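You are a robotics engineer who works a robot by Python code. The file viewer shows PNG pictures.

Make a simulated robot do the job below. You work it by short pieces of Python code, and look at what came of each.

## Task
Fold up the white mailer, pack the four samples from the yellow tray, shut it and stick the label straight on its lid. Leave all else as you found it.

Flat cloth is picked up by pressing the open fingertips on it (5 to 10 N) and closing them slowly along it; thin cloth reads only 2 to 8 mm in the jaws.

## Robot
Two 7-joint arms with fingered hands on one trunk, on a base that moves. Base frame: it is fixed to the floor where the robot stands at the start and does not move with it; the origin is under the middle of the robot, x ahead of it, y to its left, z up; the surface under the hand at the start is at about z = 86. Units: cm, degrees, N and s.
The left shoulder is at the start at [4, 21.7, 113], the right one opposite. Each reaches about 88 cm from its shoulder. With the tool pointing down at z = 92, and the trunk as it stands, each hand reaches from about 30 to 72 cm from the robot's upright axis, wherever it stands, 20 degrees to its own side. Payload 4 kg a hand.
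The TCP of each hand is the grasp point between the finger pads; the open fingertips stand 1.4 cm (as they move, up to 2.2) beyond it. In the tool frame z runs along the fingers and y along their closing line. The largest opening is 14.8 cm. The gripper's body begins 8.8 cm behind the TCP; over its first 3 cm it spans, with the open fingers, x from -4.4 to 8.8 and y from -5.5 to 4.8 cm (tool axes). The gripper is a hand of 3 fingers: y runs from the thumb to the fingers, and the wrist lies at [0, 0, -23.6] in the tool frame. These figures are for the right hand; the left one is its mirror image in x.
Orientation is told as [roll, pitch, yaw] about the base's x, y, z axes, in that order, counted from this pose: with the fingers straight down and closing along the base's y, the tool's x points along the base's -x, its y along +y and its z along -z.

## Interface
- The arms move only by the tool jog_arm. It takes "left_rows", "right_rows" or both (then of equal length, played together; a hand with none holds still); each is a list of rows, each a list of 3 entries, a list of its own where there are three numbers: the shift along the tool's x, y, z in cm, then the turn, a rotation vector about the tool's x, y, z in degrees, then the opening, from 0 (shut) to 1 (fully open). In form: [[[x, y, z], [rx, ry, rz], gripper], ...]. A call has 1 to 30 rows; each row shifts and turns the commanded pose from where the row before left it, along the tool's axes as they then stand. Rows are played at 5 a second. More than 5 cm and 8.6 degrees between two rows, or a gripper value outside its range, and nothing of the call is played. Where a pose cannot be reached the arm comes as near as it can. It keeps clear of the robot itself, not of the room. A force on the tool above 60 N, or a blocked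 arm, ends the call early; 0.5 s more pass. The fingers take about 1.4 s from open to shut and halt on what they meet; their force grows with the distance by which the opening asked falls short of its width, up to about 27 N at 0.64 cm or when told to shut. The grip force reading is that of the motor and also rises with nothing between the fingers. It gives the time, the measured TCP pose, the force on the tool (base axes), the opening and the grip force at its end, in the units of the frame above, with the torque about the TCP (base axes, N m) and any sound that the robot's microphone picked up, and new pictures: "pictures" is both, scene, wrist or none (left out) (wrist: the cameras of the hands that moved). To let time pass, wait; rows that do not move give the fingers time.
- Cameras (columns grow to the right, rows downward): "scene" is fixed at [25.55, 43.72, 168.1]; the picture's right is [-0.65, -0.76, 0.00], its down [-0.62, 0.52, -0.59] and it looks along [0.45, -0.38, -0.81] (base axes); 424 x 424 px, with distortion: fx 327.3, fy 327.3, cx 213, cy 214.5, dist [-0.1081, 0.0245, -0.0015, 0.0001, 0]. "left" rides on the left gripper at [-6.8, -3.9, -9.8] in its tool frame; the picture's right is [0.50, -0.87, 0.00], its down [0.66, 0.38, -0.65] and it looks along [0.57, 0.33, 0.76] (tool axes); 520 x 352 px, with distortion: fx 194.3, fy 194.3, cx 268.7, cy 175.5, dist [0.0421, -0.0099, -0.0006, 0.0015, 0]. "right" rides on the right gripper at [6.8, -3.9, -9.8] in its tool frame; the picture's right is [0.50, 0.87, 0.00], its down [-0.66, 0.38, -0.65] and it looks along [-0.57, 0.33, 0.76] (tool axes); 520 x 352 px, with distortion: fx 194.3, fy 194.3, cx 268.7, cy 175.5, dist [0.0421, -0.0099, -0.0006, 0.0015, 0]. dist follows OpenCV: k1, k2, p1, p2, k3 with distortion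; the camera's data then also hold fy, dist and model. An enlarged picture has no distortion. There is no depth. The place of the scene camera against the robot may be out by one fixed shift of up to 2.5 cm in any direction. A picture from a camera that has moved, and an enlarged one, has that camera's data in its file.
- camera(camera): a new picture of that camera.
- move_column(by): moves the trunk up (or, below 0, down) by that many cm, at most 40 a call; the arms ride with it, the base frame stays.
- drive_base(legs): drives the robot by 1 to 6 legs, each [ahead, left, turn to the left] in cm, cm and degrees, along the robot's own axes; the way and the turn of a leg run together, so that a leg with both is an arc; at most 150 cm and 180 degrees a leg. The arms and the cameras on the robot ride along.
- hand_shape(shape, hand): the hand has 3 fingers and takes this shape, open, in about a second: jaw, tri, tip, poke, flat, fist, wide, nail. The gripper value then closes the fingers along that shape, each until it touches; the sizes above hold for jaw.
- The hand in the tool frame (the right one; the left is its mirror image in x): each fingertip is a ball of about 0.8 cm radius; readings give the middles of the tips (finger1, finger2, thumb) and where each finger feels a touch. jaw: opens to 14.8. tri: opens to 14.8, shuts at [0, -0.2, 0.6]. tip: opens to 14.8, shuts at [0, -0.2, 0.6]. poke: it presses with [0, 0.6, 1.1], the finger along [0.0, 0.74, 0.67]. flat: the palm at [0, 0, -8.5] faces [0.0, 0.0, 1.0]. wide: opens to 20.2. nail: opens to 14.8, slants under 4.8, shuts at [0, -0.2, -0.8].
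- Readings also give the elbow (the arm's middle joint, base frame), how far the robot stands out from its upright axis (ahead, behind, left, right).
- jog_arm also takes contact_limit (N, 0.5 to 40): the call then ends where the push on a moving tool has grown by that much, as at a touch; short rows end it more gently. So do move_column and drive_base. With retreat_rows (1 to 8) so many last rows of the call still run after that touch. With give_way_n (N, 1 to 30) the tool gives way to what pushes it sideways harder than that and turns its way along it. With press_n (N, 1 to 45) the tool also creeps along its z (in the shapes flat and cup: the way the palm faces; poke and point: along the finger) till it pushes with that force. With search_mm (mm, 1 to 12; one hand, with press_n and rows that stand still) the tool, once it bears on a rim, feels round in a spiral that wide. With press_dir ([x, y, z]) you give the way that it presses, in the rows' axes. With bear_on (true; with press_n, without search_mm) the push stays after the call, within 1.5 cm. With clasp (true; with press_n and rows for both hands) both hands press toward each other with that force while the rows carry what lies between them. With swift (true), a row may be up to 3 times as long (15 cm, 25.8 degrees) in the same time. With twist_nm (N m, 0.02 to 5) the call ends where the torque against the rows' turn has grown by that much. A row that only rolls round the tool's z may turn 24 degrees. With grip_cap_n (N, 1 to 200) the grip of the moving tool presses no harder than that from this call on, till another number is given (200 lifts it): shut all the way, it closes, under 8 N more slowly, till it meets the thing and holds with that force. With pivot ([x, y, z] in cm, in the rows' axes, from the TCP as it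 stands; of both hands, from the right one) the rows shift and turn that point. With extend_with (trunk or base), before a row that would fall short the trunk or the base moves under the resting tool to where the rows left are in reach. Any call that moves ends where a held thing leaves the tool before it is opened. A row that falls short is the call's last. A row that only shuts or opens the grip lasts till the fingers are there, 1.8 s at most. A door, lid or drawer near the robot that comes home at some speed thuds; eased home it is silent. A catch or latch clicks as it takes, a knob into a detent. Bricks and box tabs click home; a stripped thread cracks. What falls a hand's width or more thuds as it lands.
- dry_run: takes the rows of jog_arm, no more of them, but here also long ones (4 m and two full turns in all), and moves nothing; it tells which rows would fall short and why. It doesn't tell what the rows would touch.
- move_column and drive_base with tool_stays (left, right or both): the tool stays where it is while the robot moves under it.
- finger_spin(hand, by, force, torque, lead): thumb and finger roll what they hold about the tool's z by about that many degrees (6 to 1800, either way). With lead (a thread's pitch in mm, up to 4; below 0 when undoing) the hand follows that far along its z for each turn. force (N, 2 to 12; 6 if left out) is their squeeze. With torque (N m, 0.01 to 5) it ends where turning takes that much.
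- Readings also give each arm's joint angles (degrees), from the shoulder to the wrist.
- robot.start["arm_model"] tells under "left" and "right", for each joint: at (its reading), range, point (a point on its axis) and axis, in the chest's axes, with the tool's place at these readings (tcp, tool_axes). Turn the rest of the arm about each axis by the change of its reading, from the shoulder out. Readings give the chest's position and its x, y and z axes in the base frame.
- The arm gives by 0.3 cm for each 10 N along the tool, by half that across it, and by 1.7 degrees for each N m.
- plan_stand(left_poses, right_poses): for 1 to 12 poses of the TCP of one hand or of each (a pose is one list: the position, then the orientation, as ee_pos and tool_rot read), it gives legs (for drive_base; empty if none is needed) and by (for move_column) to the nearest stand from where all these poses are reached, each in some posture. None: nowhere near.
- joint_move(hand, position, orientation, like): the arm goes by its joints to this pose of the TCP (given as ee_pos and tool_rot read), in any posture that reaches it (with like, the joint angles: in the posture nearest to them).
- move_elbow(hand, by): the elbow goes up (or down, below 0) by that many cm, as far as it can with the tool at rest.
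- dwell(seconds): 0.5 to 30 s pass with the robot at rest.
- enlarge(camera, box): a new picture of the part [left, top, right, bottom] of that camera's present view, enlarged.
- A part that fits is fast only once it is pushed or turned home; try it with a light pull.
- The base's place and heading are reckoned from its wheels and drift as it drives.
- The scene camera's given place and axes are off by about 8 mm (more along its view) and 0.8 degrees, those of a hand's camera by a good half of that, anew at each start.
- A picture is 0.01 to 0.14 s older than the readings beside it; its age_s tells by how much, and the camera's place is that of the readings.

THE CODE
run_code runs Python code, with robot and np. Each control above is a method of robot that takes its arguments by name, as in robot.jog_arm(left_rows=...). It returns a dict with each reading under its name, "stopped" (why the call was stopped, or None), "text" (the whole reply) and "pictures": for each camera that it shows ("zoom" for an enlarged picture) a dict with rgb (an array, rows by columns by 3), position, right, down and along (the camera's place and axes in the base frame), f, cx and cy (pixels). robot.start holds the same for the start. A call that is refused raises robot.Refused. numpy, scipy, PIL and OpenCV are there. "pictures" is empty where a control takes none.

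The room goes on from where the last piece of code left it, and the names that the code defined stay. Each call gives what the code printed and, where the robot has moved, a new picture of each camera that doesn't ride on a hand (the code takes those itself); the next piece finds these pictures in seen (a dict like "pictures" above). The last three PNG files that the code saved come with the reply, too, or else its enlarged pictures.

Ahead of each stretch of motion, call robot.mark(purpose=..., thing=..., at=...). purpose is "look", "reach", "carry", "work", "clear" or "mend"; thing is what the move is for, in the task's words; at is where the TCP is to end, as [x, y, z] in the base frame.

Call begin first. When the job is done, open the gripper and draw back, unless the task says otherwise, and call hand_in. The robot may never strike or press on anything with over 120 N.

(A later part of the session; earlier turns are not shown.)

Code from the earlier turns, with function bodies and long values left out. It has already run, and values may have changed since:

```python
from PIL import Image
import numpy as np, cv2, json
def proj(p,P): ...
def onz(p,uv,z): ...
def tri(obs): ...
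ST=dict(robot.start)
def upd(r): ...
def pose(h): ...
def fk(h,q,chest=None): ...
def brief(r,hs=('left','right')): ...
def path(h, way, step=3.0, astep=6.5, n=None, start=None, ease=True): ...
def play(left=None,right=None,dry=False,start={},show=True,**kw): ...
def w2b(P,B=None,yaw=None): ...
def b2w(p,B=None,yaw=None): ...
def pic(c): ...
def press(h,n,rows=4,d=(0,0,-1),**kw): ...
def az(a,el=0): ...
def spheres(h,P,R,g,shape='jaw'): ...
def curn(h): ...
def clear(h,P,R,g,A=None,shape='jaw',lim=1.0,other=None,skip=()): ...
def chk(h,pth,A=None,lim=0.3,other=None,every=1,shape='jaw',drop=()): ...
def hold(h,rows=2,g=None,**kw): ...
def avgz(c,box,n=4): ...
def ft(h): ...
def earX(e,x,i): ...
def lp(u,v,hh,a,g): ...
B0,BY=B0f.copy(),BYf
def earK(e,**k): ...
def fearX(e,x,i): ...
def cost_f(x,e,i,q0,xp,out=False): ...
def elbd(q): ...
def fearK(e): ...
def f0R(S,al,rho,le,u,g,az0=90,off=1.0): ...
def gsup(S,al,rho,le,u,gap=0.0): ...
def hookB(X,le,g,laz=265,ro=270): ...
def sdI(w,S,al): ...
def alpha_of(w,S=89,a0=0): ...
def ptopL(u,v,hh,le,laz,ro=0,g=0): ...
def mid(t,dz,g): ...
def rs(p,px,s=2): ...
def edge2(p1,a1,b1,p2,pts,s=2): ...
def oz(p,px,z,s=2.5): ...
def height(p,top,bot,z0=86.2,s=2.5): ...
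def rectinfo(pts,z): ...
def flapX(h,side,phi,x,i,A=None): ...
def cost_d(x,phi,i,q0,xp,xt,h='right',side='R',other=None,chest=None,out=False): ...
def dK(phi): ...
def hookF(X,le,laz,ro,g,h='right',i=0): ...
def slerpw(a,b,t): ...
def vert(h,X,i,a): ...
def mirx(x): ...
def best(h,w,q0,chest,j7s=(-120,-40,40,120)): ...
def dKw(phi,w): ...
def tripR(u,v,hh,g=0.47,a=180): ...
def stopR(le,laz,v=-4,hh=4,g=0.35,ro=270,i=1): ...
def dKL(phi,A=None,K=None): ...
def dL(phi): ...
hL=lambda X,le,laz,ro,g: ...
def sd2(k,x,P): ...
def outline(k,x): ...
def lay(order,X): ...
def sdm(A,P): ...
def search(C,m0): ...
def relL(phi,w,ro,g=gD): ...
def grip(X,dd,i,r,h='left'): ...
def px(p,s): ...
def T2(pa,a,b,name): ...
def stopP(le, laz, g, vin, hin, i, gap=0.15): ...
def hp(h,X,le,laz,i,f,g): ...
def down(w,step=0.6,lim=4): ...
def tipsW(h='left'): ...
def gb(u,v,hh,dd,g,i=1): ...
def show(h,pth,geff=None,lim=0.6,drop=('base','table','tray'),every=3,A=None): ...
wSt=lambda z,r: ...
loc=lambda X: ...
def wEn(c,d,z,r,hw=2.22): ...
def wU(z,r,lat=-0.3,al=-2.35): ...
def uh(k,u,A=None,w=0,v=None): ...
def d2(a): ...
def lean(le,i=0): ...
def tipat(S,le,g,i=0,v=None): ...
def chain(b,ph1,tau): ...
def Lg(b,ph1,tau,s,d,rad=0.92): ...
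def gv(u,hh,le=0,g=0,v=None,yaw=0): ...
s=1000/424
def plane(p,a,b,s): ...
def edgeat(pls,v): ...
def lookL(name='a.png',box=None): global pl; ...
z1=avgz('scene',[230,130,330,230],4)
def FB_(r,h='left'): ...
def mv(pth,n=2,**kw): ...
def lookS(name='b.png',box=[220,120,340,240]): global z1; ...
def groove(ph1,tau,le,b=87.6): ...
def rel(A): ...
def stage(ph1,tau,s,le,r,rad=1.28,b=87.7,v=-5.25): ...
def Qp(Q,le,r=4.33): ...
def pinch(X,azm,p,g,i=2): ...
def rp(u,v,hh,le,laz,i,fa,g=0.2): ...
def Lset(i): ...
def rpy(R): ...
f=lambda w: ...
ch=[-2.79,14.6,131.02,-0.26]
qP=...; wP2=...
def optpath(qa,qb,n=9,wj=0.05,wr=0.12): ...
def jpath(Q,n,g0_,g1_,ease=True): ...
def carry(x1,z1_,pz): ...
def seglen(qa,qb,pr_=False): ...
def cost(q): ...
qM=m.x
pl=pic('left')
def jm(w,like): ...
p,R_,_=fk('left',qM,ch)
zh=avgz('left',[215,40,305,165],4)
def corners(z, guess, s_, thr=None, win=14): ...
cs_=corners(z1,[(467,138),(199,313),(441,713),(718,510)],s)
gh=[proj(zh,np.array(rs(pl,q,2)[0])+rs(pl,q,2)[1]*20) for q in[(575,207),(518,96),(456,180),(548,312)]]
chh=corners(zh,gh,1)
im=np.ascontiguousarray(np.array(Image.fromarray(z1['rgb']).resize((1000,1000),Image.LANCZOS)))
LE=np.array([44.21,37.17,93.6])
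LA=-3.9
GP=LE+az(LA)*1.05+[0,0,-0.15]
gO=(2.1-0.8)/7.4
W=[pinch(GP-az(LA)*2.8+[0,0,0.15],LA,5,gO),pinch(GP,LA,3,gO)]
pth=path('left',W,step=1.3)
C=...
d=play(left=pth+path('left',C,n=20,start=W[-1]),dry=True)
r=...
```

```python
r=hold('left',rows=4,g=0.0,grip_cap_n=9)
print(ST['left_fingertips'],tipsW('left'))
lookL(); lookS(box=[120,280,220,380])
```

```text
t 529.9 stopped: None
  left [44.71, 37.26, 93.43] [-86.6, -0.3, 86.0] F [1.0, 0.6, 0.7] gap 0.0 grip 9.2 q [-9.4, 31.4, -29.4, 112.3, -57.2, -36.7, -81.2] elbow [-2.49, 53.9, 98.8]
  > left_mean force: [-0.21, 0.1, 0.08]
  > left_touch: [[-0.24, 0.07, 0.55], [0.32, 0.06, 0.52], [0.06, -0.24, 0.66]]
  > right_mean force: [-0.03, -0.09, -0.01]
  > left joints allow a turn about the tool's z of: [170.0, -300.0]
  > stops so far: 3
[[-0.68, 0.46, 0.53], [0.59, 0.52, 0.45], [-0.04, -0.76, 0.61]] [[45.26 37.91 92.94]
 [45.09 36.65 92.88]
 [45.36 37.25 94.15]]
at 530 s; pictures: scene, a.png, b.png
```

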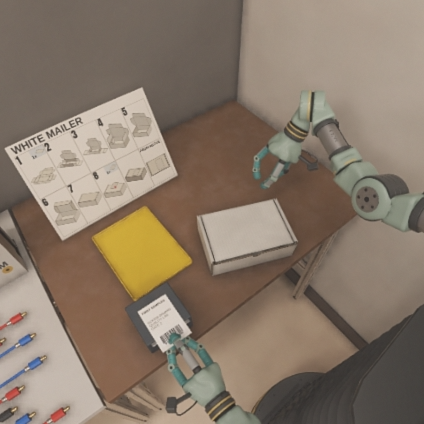

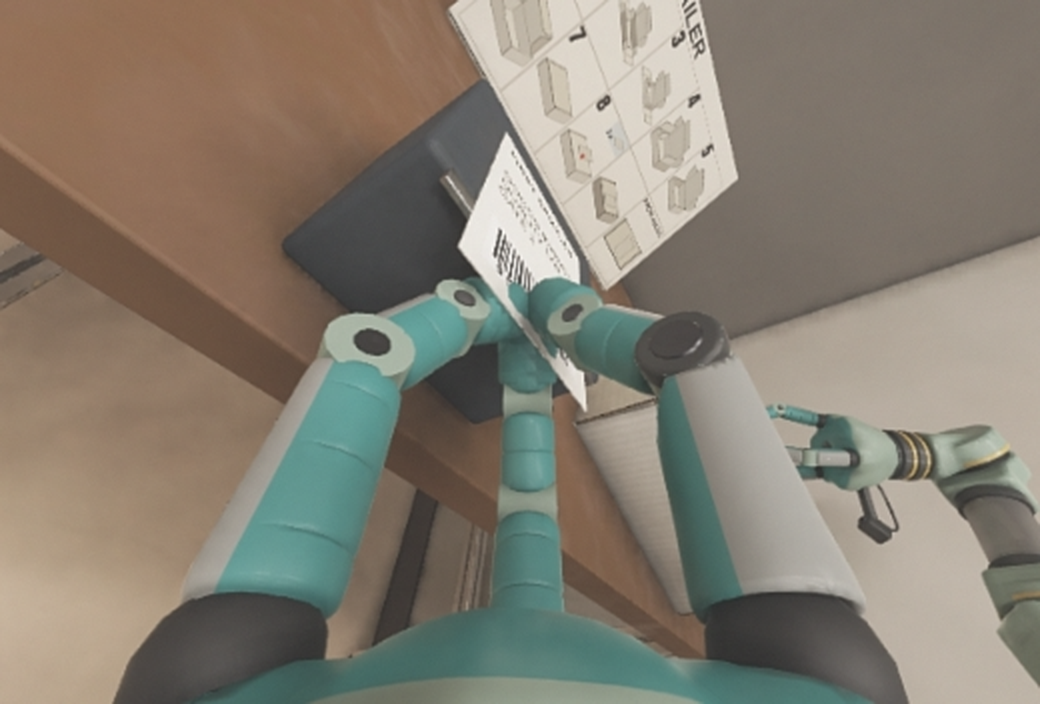

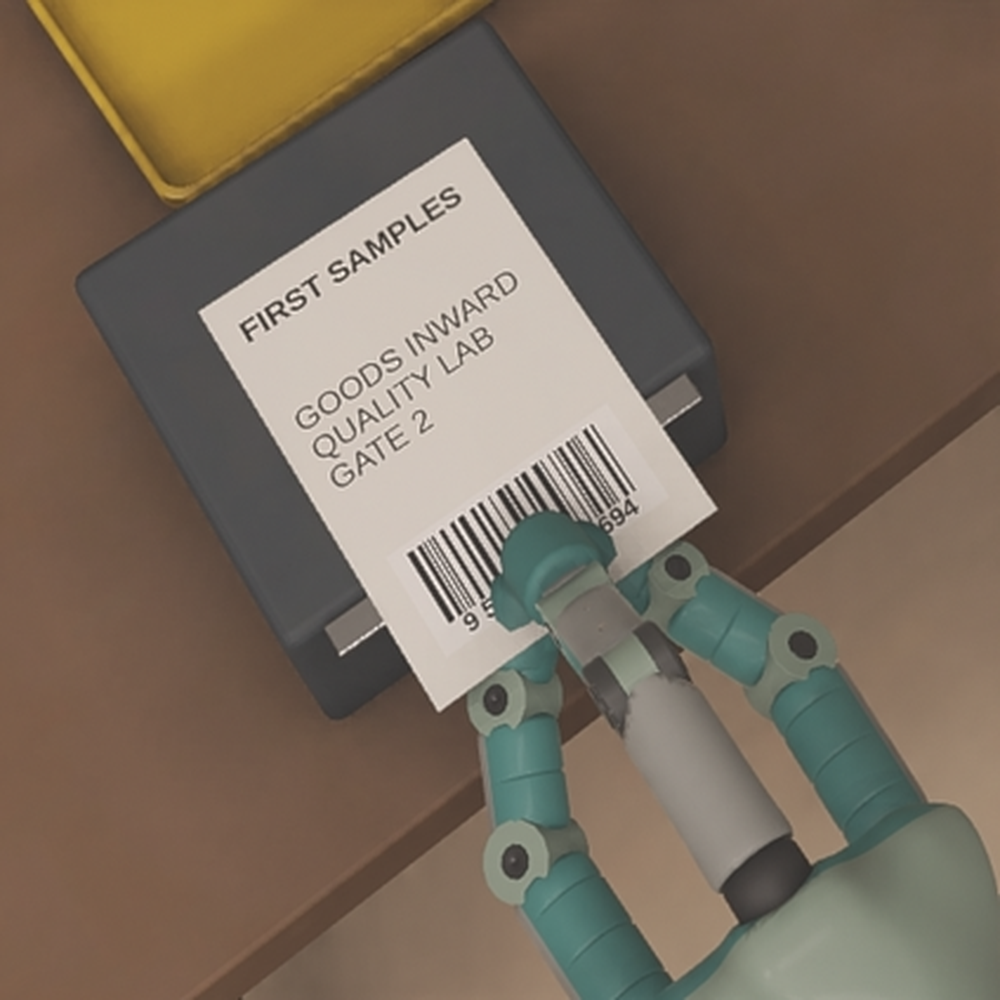

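```python
P,R=pose('left')
robot.mark(purpose='carry',thing='label',at=b2w([-5.2,-2,9.8]).tolist())
W=[pinch(GP+[-0.5,0,1.3],LA,4,0),pinch(GP+[-1.2,0,4.5],LA,5,0)]
r=play(left=path('left',W,step=0.7),contact_limit=8)
print(ST['left_fingertips'],tipsW('left'))
lookL(); lookS(box=[120,280,220,380])
```

```text
t 532.5 stopped: None
  left [43.26, 37.18, 97.9] [-85.3, 0.2, 86.0] F [-1.4, -0.4, 0.4] gap 0.0 grip 9.2 q [-9.5, 35.7, -30.5, 123.7, -40.8, -45.2, -91.3] elbow [-2.24, 56.45, 100.7]
  > left_touch: [[-0.32, 0.15, 0.56], [0.34, 0.13, 0.56], [0.04, -0.22, 0.59]]
  > left joints allow a turn about the tool's z of: [170.0, -220.0]
  > stops so far: 3
[[-0.68, 0.46, 0.53], [0.59, 0.52, 0.45], [-0.04, -0.76, 0.61]] [[43.8  37.82 97.4 ]
 [43.62 36.56 97.35]
 [43.93 37.18 98.61]]
at 533 s; pictures: scene, a.png, b.png
```

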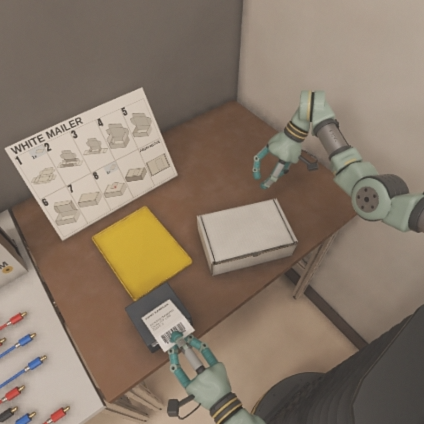

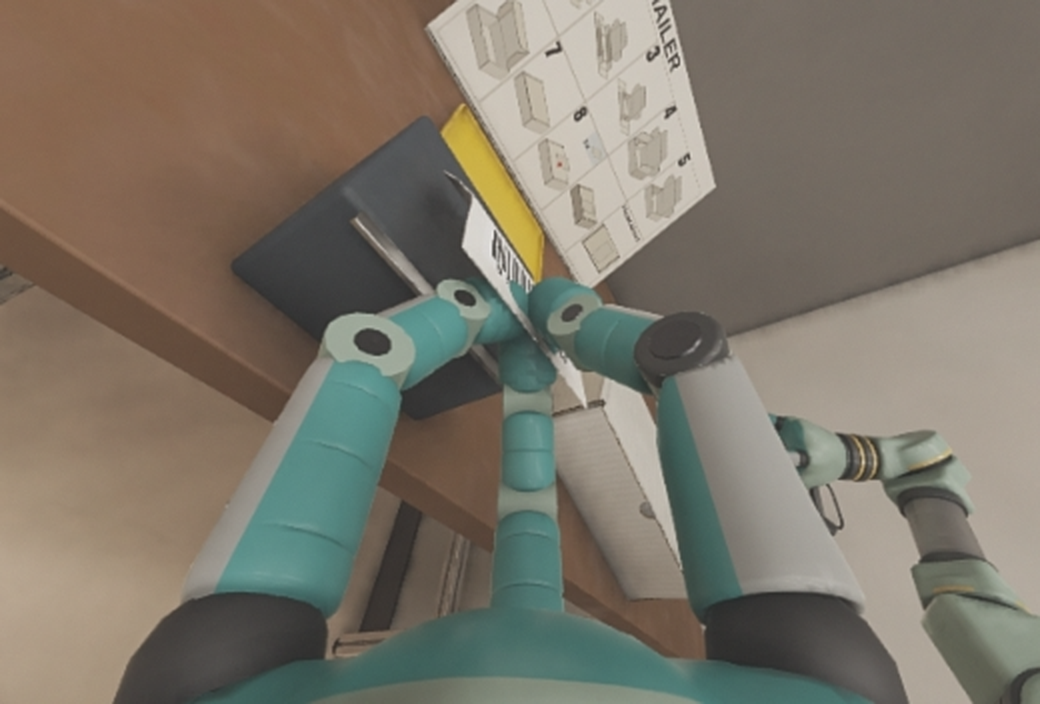

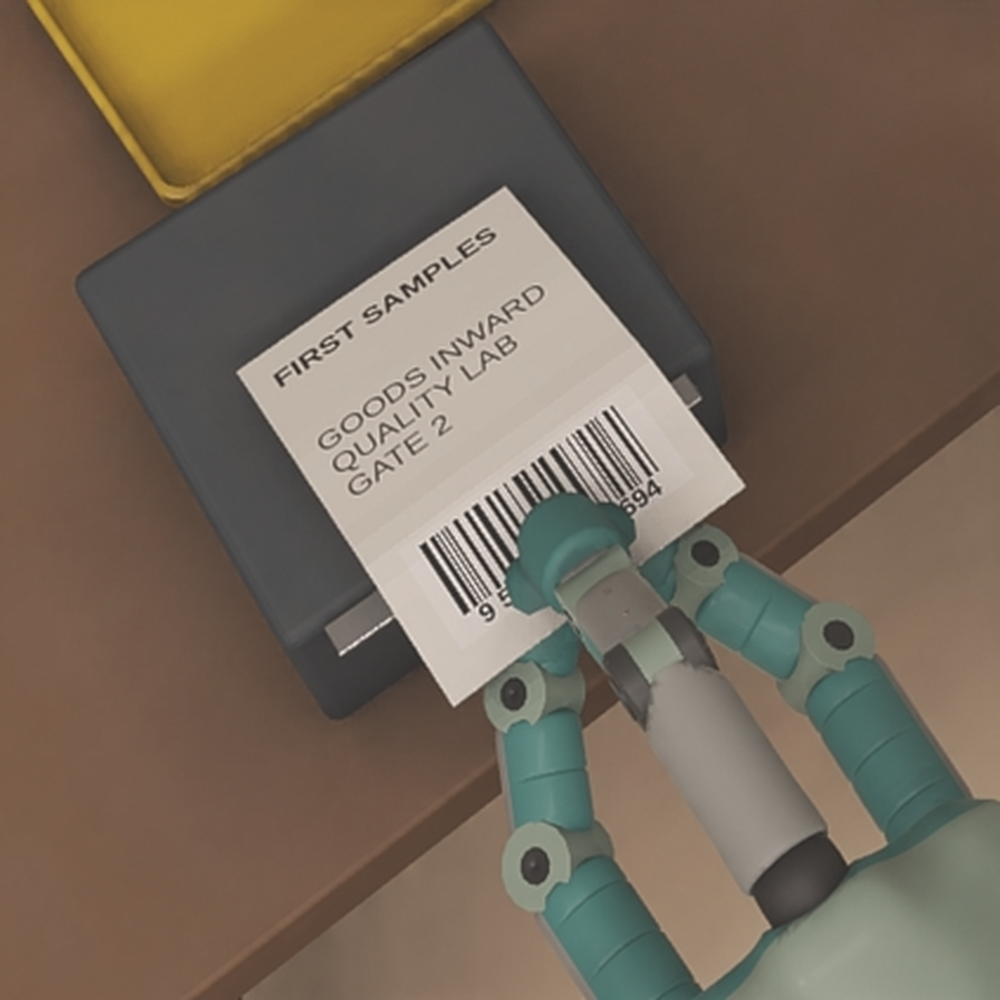

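```python
X,e=tri([(z1,px((236,372),s)),(pl,px((447,172),2))]); print(X.round(2),e)
C=[pinch([44.3,36.5,102.5],LA,5,0),pinch([46,27,104],-11,6,0),pinch([48.5,14,104],-20,8,0),pinch(b2w([-4.2,-1.8,16.5]),BY,10,0)]
pth=path('left',C,step=2.6)
d=play(left=pth,dry=True); print(clear('left',*pth[-1],lim=3,other=curn('right')))
if 'every row is in reach' in d['text']:
    r=play(left=pth)
    print(ST['left_fingertips'],ft('left'))
    lookL(); lookS(box=[190,180,310,300])
    pr=pic('right');Image.fromarray(pr['rgb']).resize((1040,704),Image.LANCZOS).save('c.png')
```

```text
[53.52 40.34 94.73] [0.09286112752269214, 0.09286112752269536]
every row is in reach
left fingertips at the last pose, as now bent (base frame): [[52.4, 5.4, 102.2], [51.9, 4.3, 102.2], [52.4, 4.8, 103.4]]
{}
t 537.5 stopped: None
  left [51.91, 5.26, 102.77] [-79.8, -0.1, 65.3] F [-0.4, 0.5, 0.5] gap 0.0 grip 9.4 q [24.6, 6.4, -55.8, 106.6, -10.8, -59.2, -116.8] elbow [17.19, 37.93, 98.55]
  > left_touch: [[-0.3, 0.07, 0.61], -, [-0.02, -0.18, 0.7]]
  > left joints allow a turn about the tool's z of: [170.0, -40.0]
  > stops so far: 3
[[-0.66, 0.42, 0.51], [0.59, 0.52, 0.45], [-0.04, -0.76, 0.61]] [[-4.09 -0.83 16.09]
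 [-4.16 -2.08 16.  ]
 [-3.78 -1.45 17.23]]
at 537 s; pictures: scene, a.png, b.png, c.png
```

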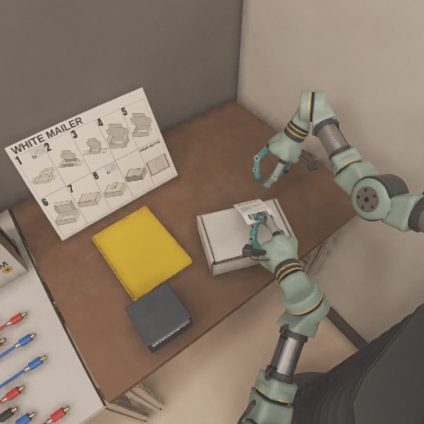

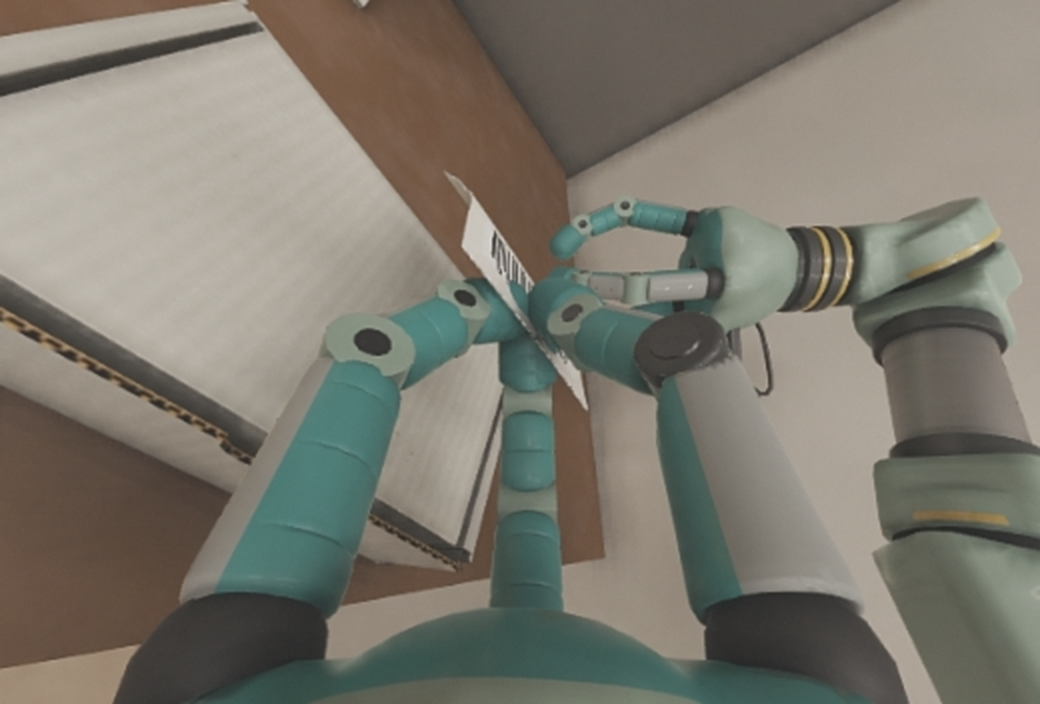

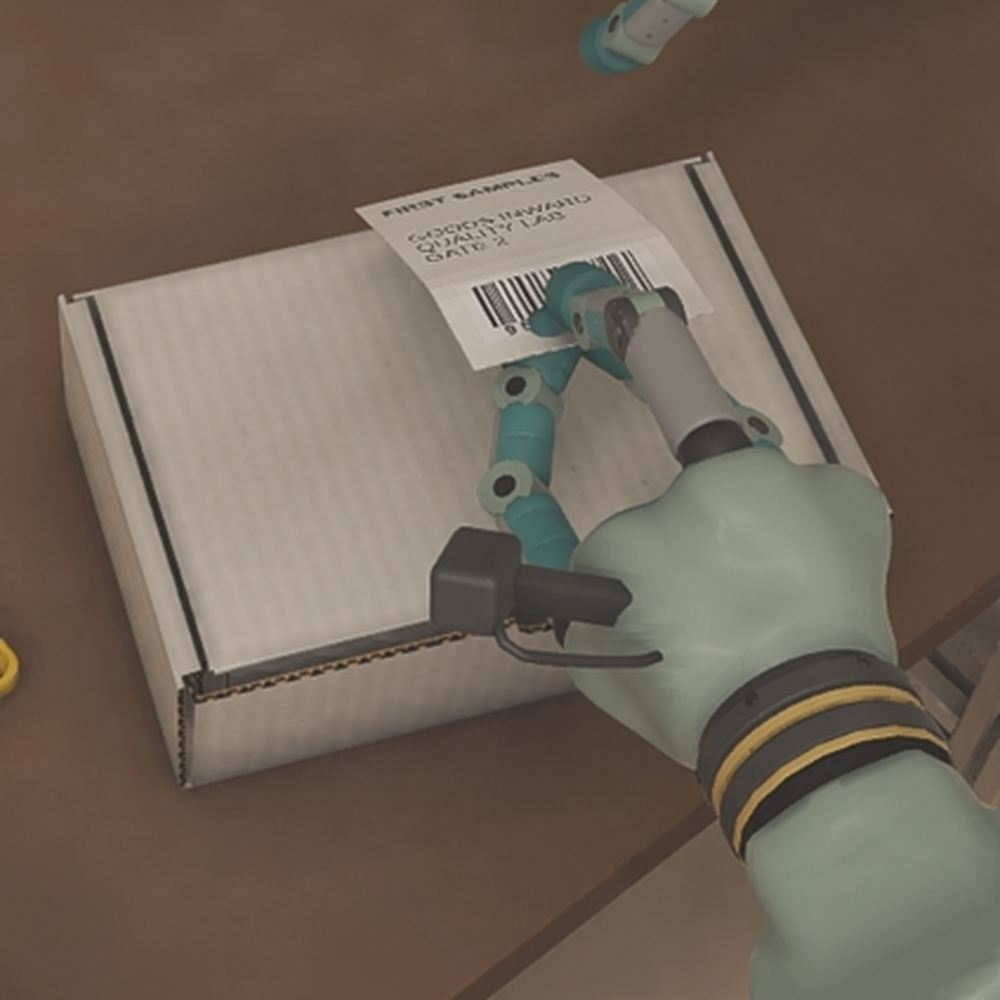

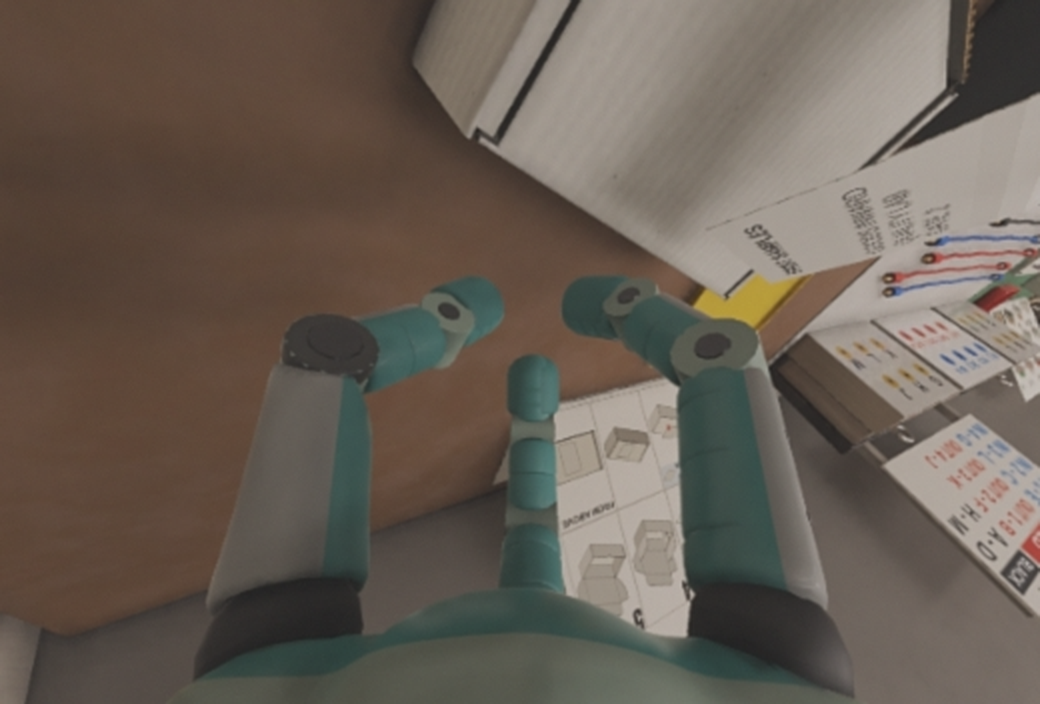

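```python
Xs={}
for nm,o in{'FL':[(z1,px((355,208),s)),(pl,px((446,172),2)),(pr,px((769,281),2))],'FR':[(z1,px((573,159),s)),(pr,px((706,228),2))],'NL':[(z1,px((472,371),s)),(pl,px((462,245),2))],'NR':[(z1,px((713,311),s)),(pl,px((587,410),2))]}.items():
    X,e=tri(o); Xs[nm]=w2b(X); print(nm,Xs[nm].round(2),np.round(e,2))
for q in[(92,297),(693,163),(212,670),(430,620),(835,465)]: print(q,w2b(oz(z1,q,86.18+7.25,s)).round(2))
for q in[(258,30),(0,97),(440,262),(0,272),(455,547)]: print('L',q,w2b(oz(pl,q,86.18+7.25,2)).round(2))
zq=avgz('scene',[138,145,178,185],6); Image.fromarray(zq['rgb'].astype(np.uint8)).resize((1000,1000),Image.LANCZOS).save('a.png')
```

```text
FL [ 5.07  2.34 12.13] [0.08 0.21 0.16]
FR [ 5.14 -5.18 12.02] [0. 0.]
NL [-5.35  2.3  17.31] [0.07 0.07]
NR [-5.04 -5.18 17.11] [0.02 0.02]
(92, 297) [ 7.26 10.8   7.25]
(693, 163) [  7.34 -11.06   7.25]
(212, 670) [-7.51 10.67  7.25]
(430, 620) [-7.62  3.64  7.25]
(835, 465) [ -5.65 -10.85   7.25]
L (258, 30) [ 7.37 10.9   7.25]
L (0, 97) [-3.58 10.67  7.25]
L (440, 262) [ 6.91 -2.01  7.25]
L (0, 272) [-7.36  7.39  7.25]
L (455, 547) [ -7.36 -10.59   7.25]
at 537 s; pictures: a.png
```

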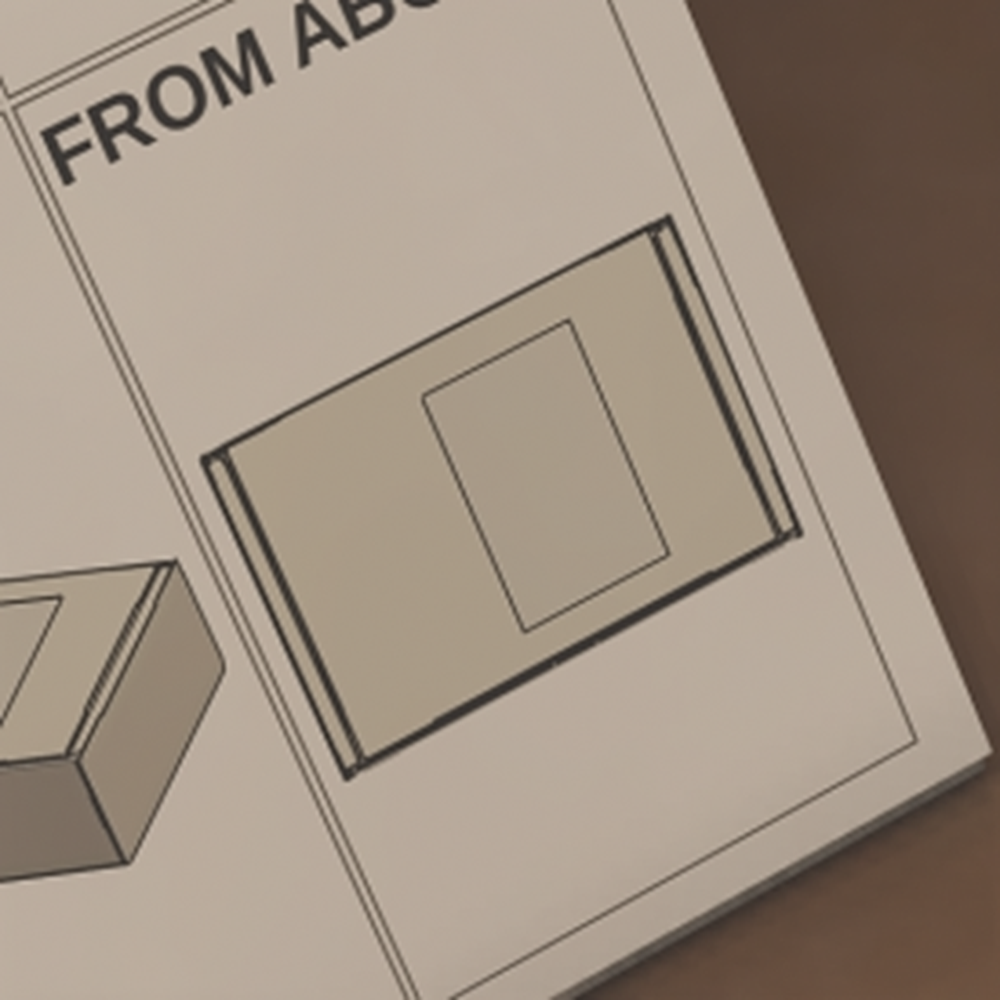

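```python
Hh=cv2.getPerspectiveTransform(np.float32([(227,449),(652,229),(778,538),(363,760)]),np.float32([(7.35,10.7),(7.35,-10.7),(-7.45,-10.7),(-7.45,10.7)]))
Lq=cv2.perspectiveTransform(np.float32([[(422,399),(570,320),(668,554),(525,632)]]),Hh)[0]; print(Lq.round(2),Lq.mean(0))
VL=float(Lq[:,1].mean())-0.08; UF=float(Lq[:,0].mean())+5.67
P,R=pose('left'); Gn=w2b(P+R@[0,0,0.6]); dv=np.mean([x[1] for x in Xs.values()])-Gn[1]; print(Gn.round(2),dv,VL,UF)
vg=VL-dv; dyaw=np.degrees(np.arctan2(R[1,2],R[0,2]))-BY; print(dyaw)
WL=[pinch(b2w([UF-9.0,vg,13.4]),BY,10.5,0),pinch(b2w([UF-9.0,vg,11.9]),BY,11,0),pinch(b2w([UF-9.55,vg,10.5]),BY,18,0),pinch(b2w([UF-9.9,vg,9.4]),BY,27,0)]
pL=path('left',WL,step=0.7,astep=2.5)
gR=(2.4-0.8)/7.4
wH=rp(6.8,VL-0.8,12.5,3,282,1,110,gR)
pR=path('right',[wH],n=len(pL))
print(len(pL)); print(clear('left',*pL[-1],lim=1.0,other=spheres('right',*wH)))
nx=[rp(UF-2.9,VL,10.5,0,0,1,120,gR),rp(UF-2.9,VL,8.2,0,0,1,120,gR),rp(0,VL,8.1,0,0,1,120,gR),rp(-4.0,VL,8.0,0,0,1,120,gR),rp(-3,VL,12,0,0,1,120,gR)]
d=play(left=pL,right=pR+nx,dry=True)
print(clear('right',*nx[1],lim=2.5,other=spheres('left',*pL[-1])))
```

```text
[[ 5.39  1.87]
 [ 5.47 -5.66]
 [-5.75 -5.7 ]
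 [-5.82  1.71]] [-0.18 -1.95]
[-3.92 -1.49 16.48] 0.05337053168921435 -2.026163535118103 5.493168873786926
0.20799283020157588
17
{'f0-lid': 0.8, 'f1-lid': 0.8}
every row is in reach
left fingertips at the last pose, as now bent (base frame): [[51.6, 5.1, 95.3], [51.1, 4.1, 95.2], [51.9, 4.3, 96.2]]
right fingertips at the last pose, as now bent (base frame): [[51.2, 3.1, 98.2], [52.7, 6.2, 98.2], [54.8, 3.4, 98.3]]
{'f2-back': 1.6, 'tip2-back': 1.8, 'f0-lid': 1.0, 'tip0-lid': 0.2, 'f1-lid': 1.0, 'tip1-lid': 0.2, 'f2-lid': 0.9, 'tip2-lid': 0.1}
at 537 s; pictures: scene
```

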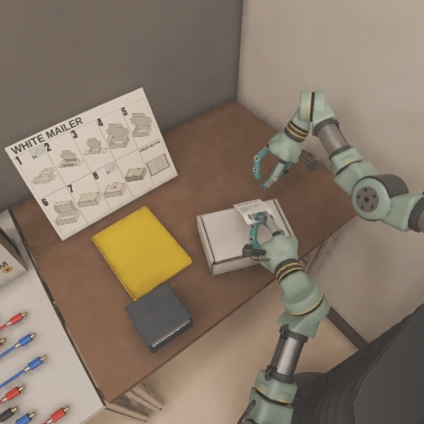

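```python
robot.mark(purpose='carry',thing='label',at=pL[-1][0].tolist())
r=play(left=pL,right=pR,contact_limit=5)
print(ft('left'),ft('right'))
lookL(); lookS(box=[190,180,310,300])
pr=pic('right');Image.fromarray(pr['rgb']).resize((1040,704),Image.LANCZOS).save('c.png')
```

```text
t 542.5 stopped: None
  left [51.06, 4.87, 95.99] [-63.3, -0.1, 65.0] F [0.8, 0.4, -0.3] gap 0.0 grip 8.8 q [26.1, 4.6, -56.1, 102.4, 6.7, -71.2, -119.9] elbow [17.87, 36.75, 98.56]
  right [61.58, -0.8, 99.59] [1.0, -2.8, 55.3] F [-0.1, 0.1, -0.5] gap 3.15 grip 0.0 q [61.1, -0.4, -11.4, 51.2, 137.8, 142.1, -9.8] elbow [33.88, -5.97, 115.76]
  > left_touch: [-, -, [0.01, -0.21, 0.58]]
  > left joints allow a turn about the tool's z of: [160.0, -40.0]
  > right joints allow a turn about the tool's z of: [190.0, -170.0]
  > stops so far: 3
[[-4.86 -1.61  9.15]
 [-4.95 -2.79  9.14]
 [-4.23 -2.16 10.21]] [[ 5.3  -4.65 12.7 ]
 [ 5.96 -0.63 12.93]
 [ 9.04 -3.24 12.78]]
at 542 s; pictures: scene, a.png, b.png, c.png
```

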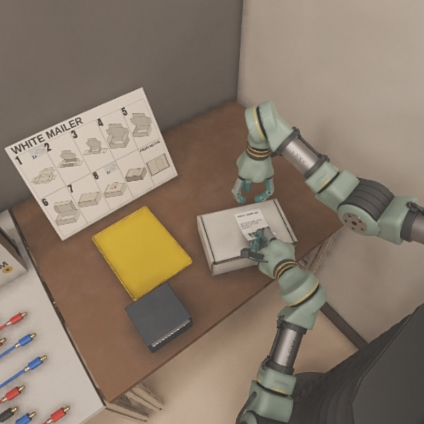

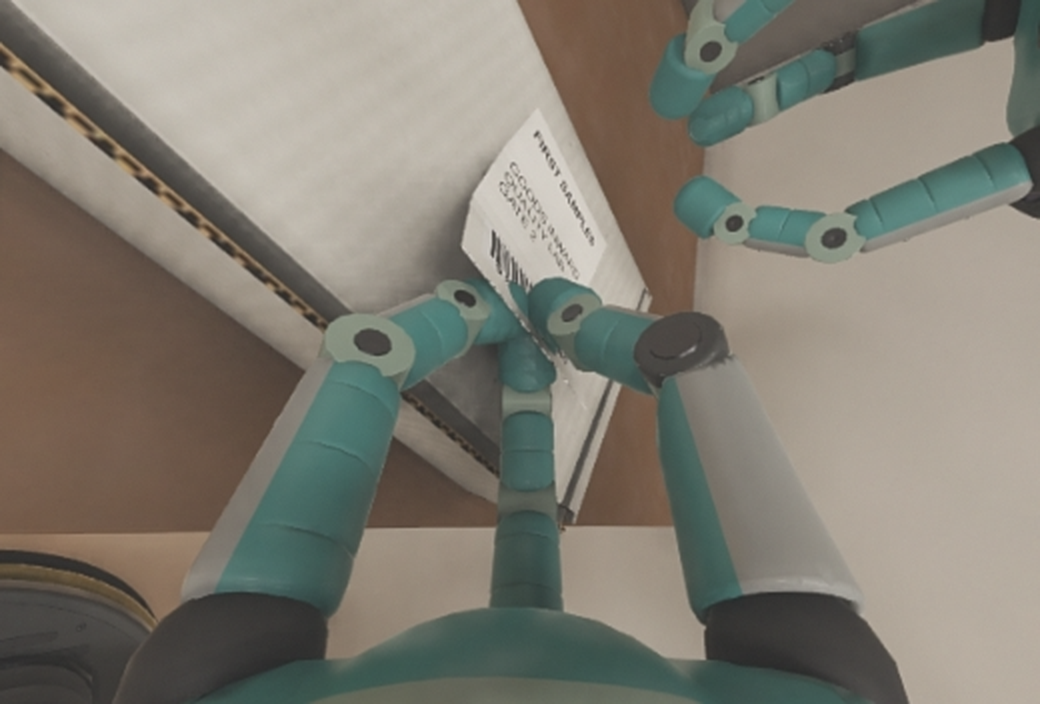

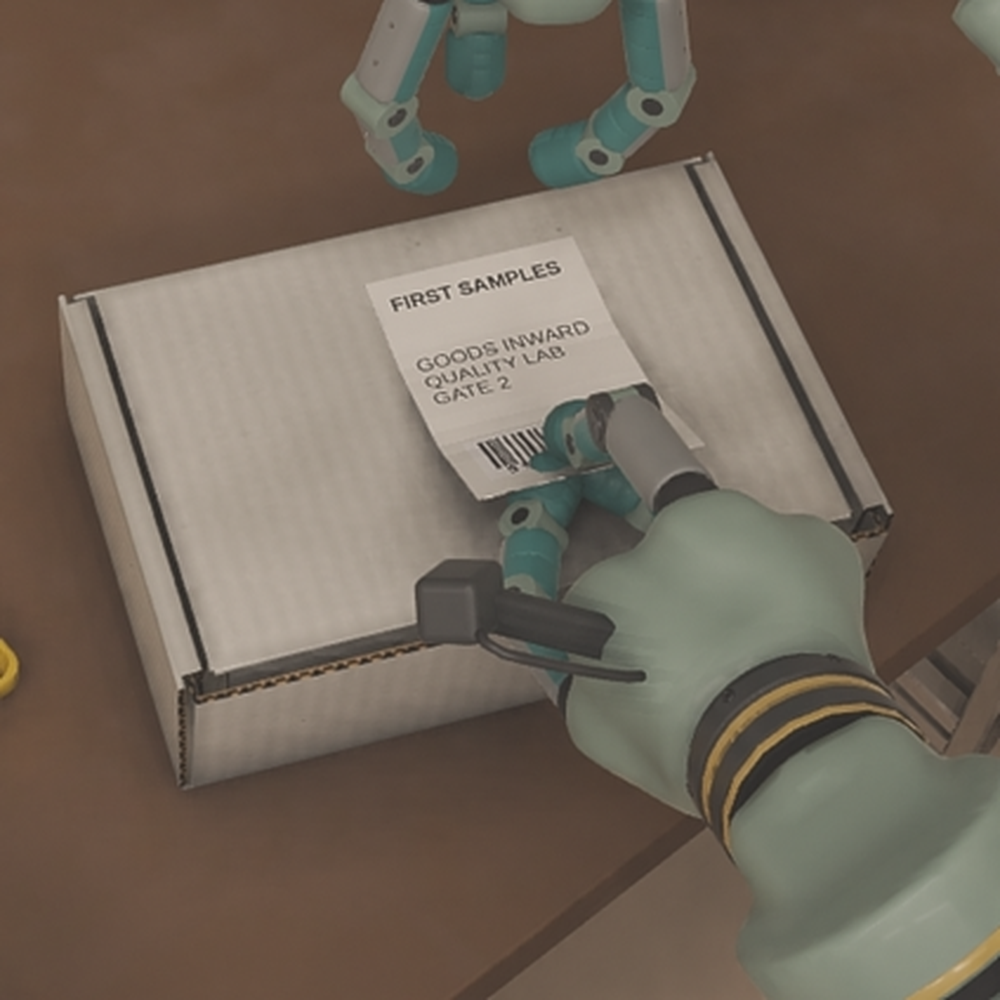

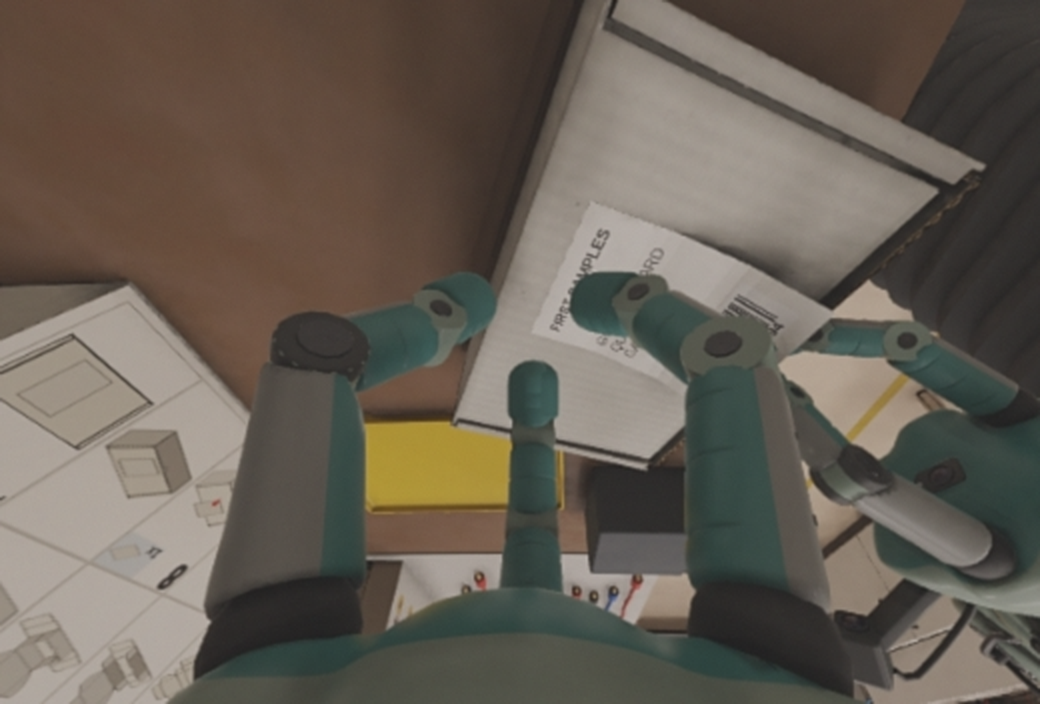

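```python
ZL=86.18+7.22
def bb(p_,q,s_,h=7.22): return w2b(oz(p_,q,86.18+h,s_))
def ang(a,b): return round(float(np.degrees(np.arctan2(-(a-b)[0],(a-b)[1]))),2)
a,b=bb(z1,(366,284),s),bb(z1,(573,237),s); c,d_=bb(z1,(92,297),s),bb(z1,(693,163),s)
print('scene far edge',a.round(2),b.round(2),ang(a,b),'lid back',ang(c,d_), 'left edge',bb(z1,(392,348),s).round(2))
a,b=bb(pr,(532,333),2),bb(pr,(591,202),2); c,d_=bb(pr,(459,421),2),bb(pr,(604,28),2)
print('right cam',a.round(2),b.round(2),ang(a,b),'lid back',c.round(2),d_.round(2),ang(c,d_),bb(pr,(668,230),2).round(2))
a,b=bb(pl,(539,109),2),bb(pl,(607,243),2); print('left cam',a.round(2),b.round(2),ang(a,b),bb(pl,(498,158),2).round(2))
for nm,o in{'NL':[(z1,px((477,500),s)),(pl,px((462,245),2))],'k1':[(z1,px((438,447),s)),(pl,px((469,203),2))]}.items():
    X,e=tri(o); print(nm,w2b(X).round(2),np.round(e,2))
```

```text
scene far edge [5.35 1.64 7.22] [ 5.38 -5.86  7.22] 0.28 lid back 0.21 left edge [2.58 1.6  7.22]
right cam [5.3  1.5  7.22] [ 5.41 -5.96  7.22] 0.85 lid back [ 7.28 10.61  7.22] [  7.38 -10.92   7.22] 0.28 [ 1.82 -6.    7.22]
left cam [5.79 1.69 7.22] [ 5.96 -5.86  7.22] 1.35 [1.46 1.6  7.22]
NL [-5.72  1.74 10.59] [0. 0.]
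k1 [-1.92  1.5   7.81] [0.03 0.03]
at 542 s; pictures: none, as the robot has not moved
```

```python
VL=-2.15
W=[rp(3.4,VL-0.1,10.3,0,0,1,118,gR),rp(2.4,VL,8.9,0,0,1,120,gR),rp(2.4,VL,8.0,0,0,1,120,gR)]
pR=path('right',W,step=0.9)
d=play(right=pR,dry=True)
if 'every row is in reach' in d['text']:
    robot.mark(purpose='work',thing='label',at=W[-1][0].tolist())
    r=play(right=pR,contact_limit=5)
    r=press('right',8,rows=6)
    print(ft('right'),r.get('right_touch'),FB_(r,'right'),FB_(r,'left'))
    print([l for l in r['text'].split('\n') if 'sound' in l.lower() or 'click' in l.lower()])
    lookL(); lookS(box=[190,180,310,300])
```

```text
every row is in reach
right fingertips at the last pose, as now bent (base frame): [[55.8, 0.6, 93.9], [57.5, 4.2, 93.9], [59.8, 1.0, 93.9]]
t 546.2 stopped: stopped in row 11 (right hand): the force on the tool changed by as much as was asked; the commanded pose now lies on the row's line, as far along as the tool got
  right [57.69, 2.06, 95.02] [0.1, -0.1, 64.9] F [1.4, -0.2, 0.7] gap 3.18 grip 0.2 q [52.7, -0.8, -17.9, 61.4, 136.2, 146.1, -15.9] elbow [31.47, -5.41, 111.19]
  > left_touch: [-, -, [-0.03, -0.24, 0.6]]
  > right_touch: [[1.62, 1.45, 1.52], [-1.69, 1.46, 1.51], -]
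  > right joints allow a turn about the tool's z of: [200.0, -170.0]
  > stops so far: 3
  > stopped in row 11 (right hand): the force on the tool changed by as much as was asked; the commanded pose now lies on the row's line, as far along as the tool got
t 547.5 stopped: None
  right [57.67, 2.01, 94.99] [0.1, -0.2, 64.9] F [0.8, 1.2, 7.3] gap 3.15 grip 0.0 q [52.6, -0.9, -17.6, 61.3, 136.2, 145.8, -15.9] elbow [31.47, -5.41, 111.19]
  > left_mean force: [-0.34, -0.69, -1.35]
  > left_touch: [-, -, [-0.02, -0.24, 0.43]]
  > right_mean force: [1.0, 0.66, 6.3]
  > right_touch: [[1.54, 1.53, 1.47], [-1.73, 1.54, 1.54], -]
  > right joints allow a turn about the tool's z of: [200.0, -170.0]
  > stops so far: 3
[[ 0.99 -3.99  8.23]
 [ 0.87  0.09  8.23]
 [ 4.34 -1.99  8.22]] [[1.54, 1.53, 1.47], [-1.73, 1.54, 1.54], None] [0.63 1.02 6.3 ] [-0.02 -0.77 -1.35]
[]
at 548 s; pictures: scene, a.png, b.png
```

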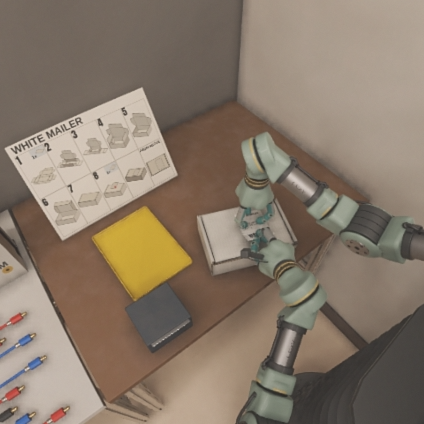

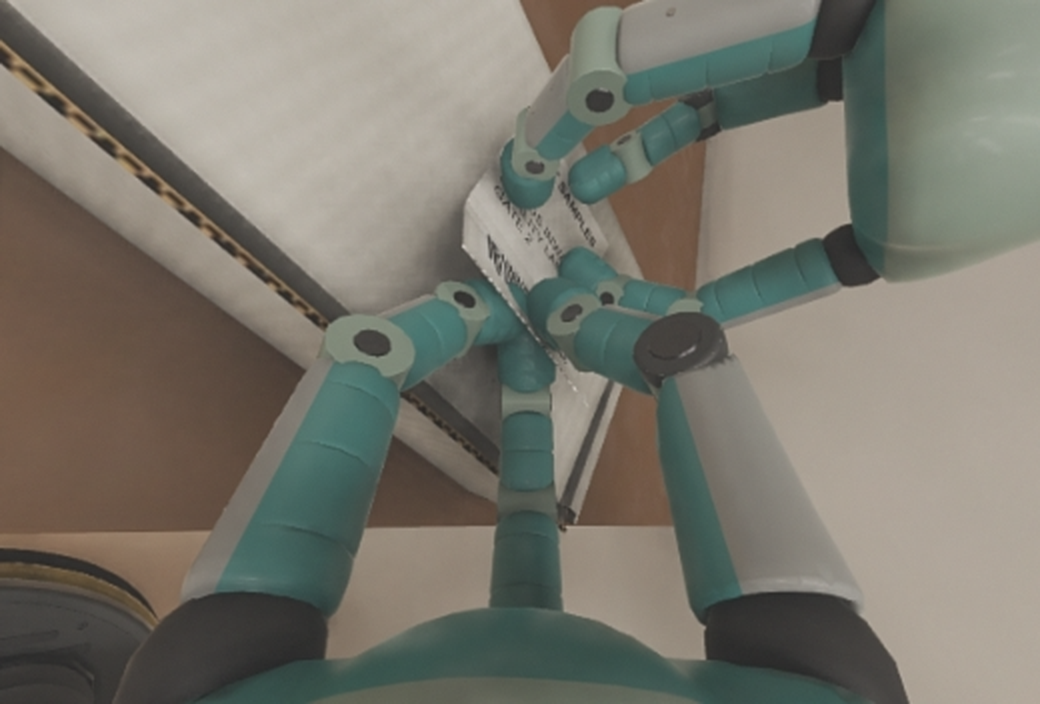

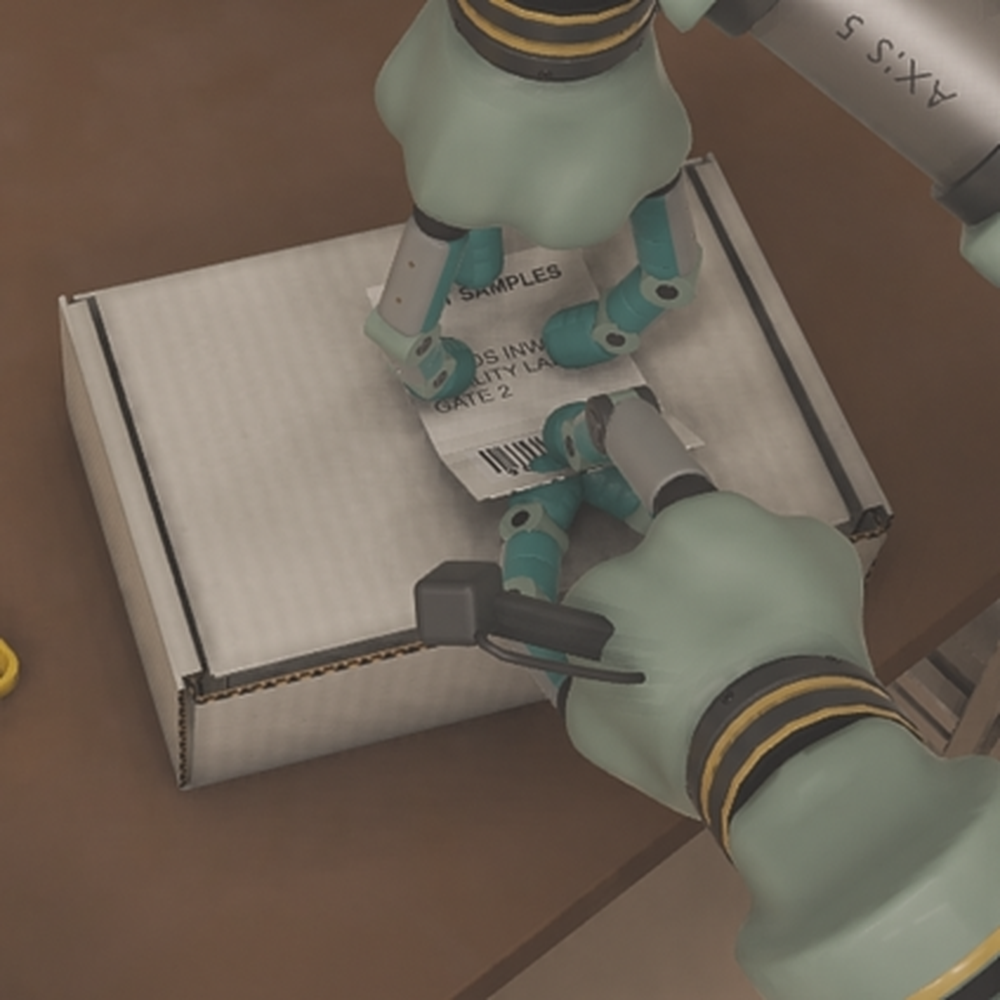

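```python
gL=0.115
P,R=pose('left'); Gn=w2b(P+R@[0,0,0.6]); print(Gn.round(2))
vg=Gn[1]
W=[pinch(b2w([Gn[0]-2.6,vg,Gn[2]]),BY,27,gL),pinch(b2w([-9.8,vg,9.0]),BY,25,gL),pinch(b2w([-10.9,vg,6.8]),BY,23,gL),pinch(b2w([-10.25,vg,4.2]),BY,22,gL)]
pL=[(P,R,gL)]*2+path('left',W,step=1.1,start=(P,R,gL))
chk('left',pL,lim=0.5,other=curn('right'))
d=play(left=pL,dry=True)
if 'every row is in reach' in d['text']:
    robot.mark(purpose='clear',thing='label',at=W[-1][0].tolist())
    hold('left',rows=2,g=gL)
    r=play(left=path('left',W,step=1.1),contact_limit=5); print(ft('left'),FB_(r,'right'))
    lookL(); lookS(box=[190,180,310,300])
    pr=pic('right');Image.fromarray(pr['rgb']).resize((1040,704),Image.LANCZOS).save('c.png')
```

```text
[-4.51 -2.34  9.31]
every row is in reach
left fingertips at the last pose, as now bent (base frame): [[46.4, 7.5, 90.0], [45.9, 6.5, 90.0], [46.6, 6.8, 91.0]]
t 550.2 stopped: None
  left [51.04, 4.65, 95.78] [-63.3, -0.1, 65.0] F [0.3, -0.4, -0.8] gap 1.75 grip 0.0 q [26.2, 4.5, -56.1, 101.9, 6.6, -70.9, -119.9] elbow [18.01, 36.88, 98.92]
  > left_mean force: [0.25, -0.53, -0.65]
  > right_mean force: [0.12, 0.64, 6.78]
  > right_touch: [[2.29, 0.87, 1.53], -, [0.15, -2.49, 1.49]]
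  > left joints allow a turn about the tool's z of: [160.0, -40.0]
  > stops so far: 3
t 554.8 stopped: None
  left [45.97, 7.22, 90.61] [-67.7, 0.2, 65.0] F [-0.4, -0.2, -0.3] gap 1.75 grip 0.1 q [16.6, 10.7, -60.1, 103.8, -11.3, -59.2, -113.2] elbow [12.27, 40.82, 96.61]
  > right_touch: [-, -, [0.06, -2.65, 1.52]]
  > left joints allow a turn about the tool's z of: [160.0, -30.0]
  > stops so far: 3
[[-10.44  -0.81   3.41]
 [-10.47  -3.68   3.52]
 [ -9.5   -2.13   5.83]] [-1.1  -0.73  6.9 ]
at 555 s; pictures: scene, a.png, b.png, c.png
```

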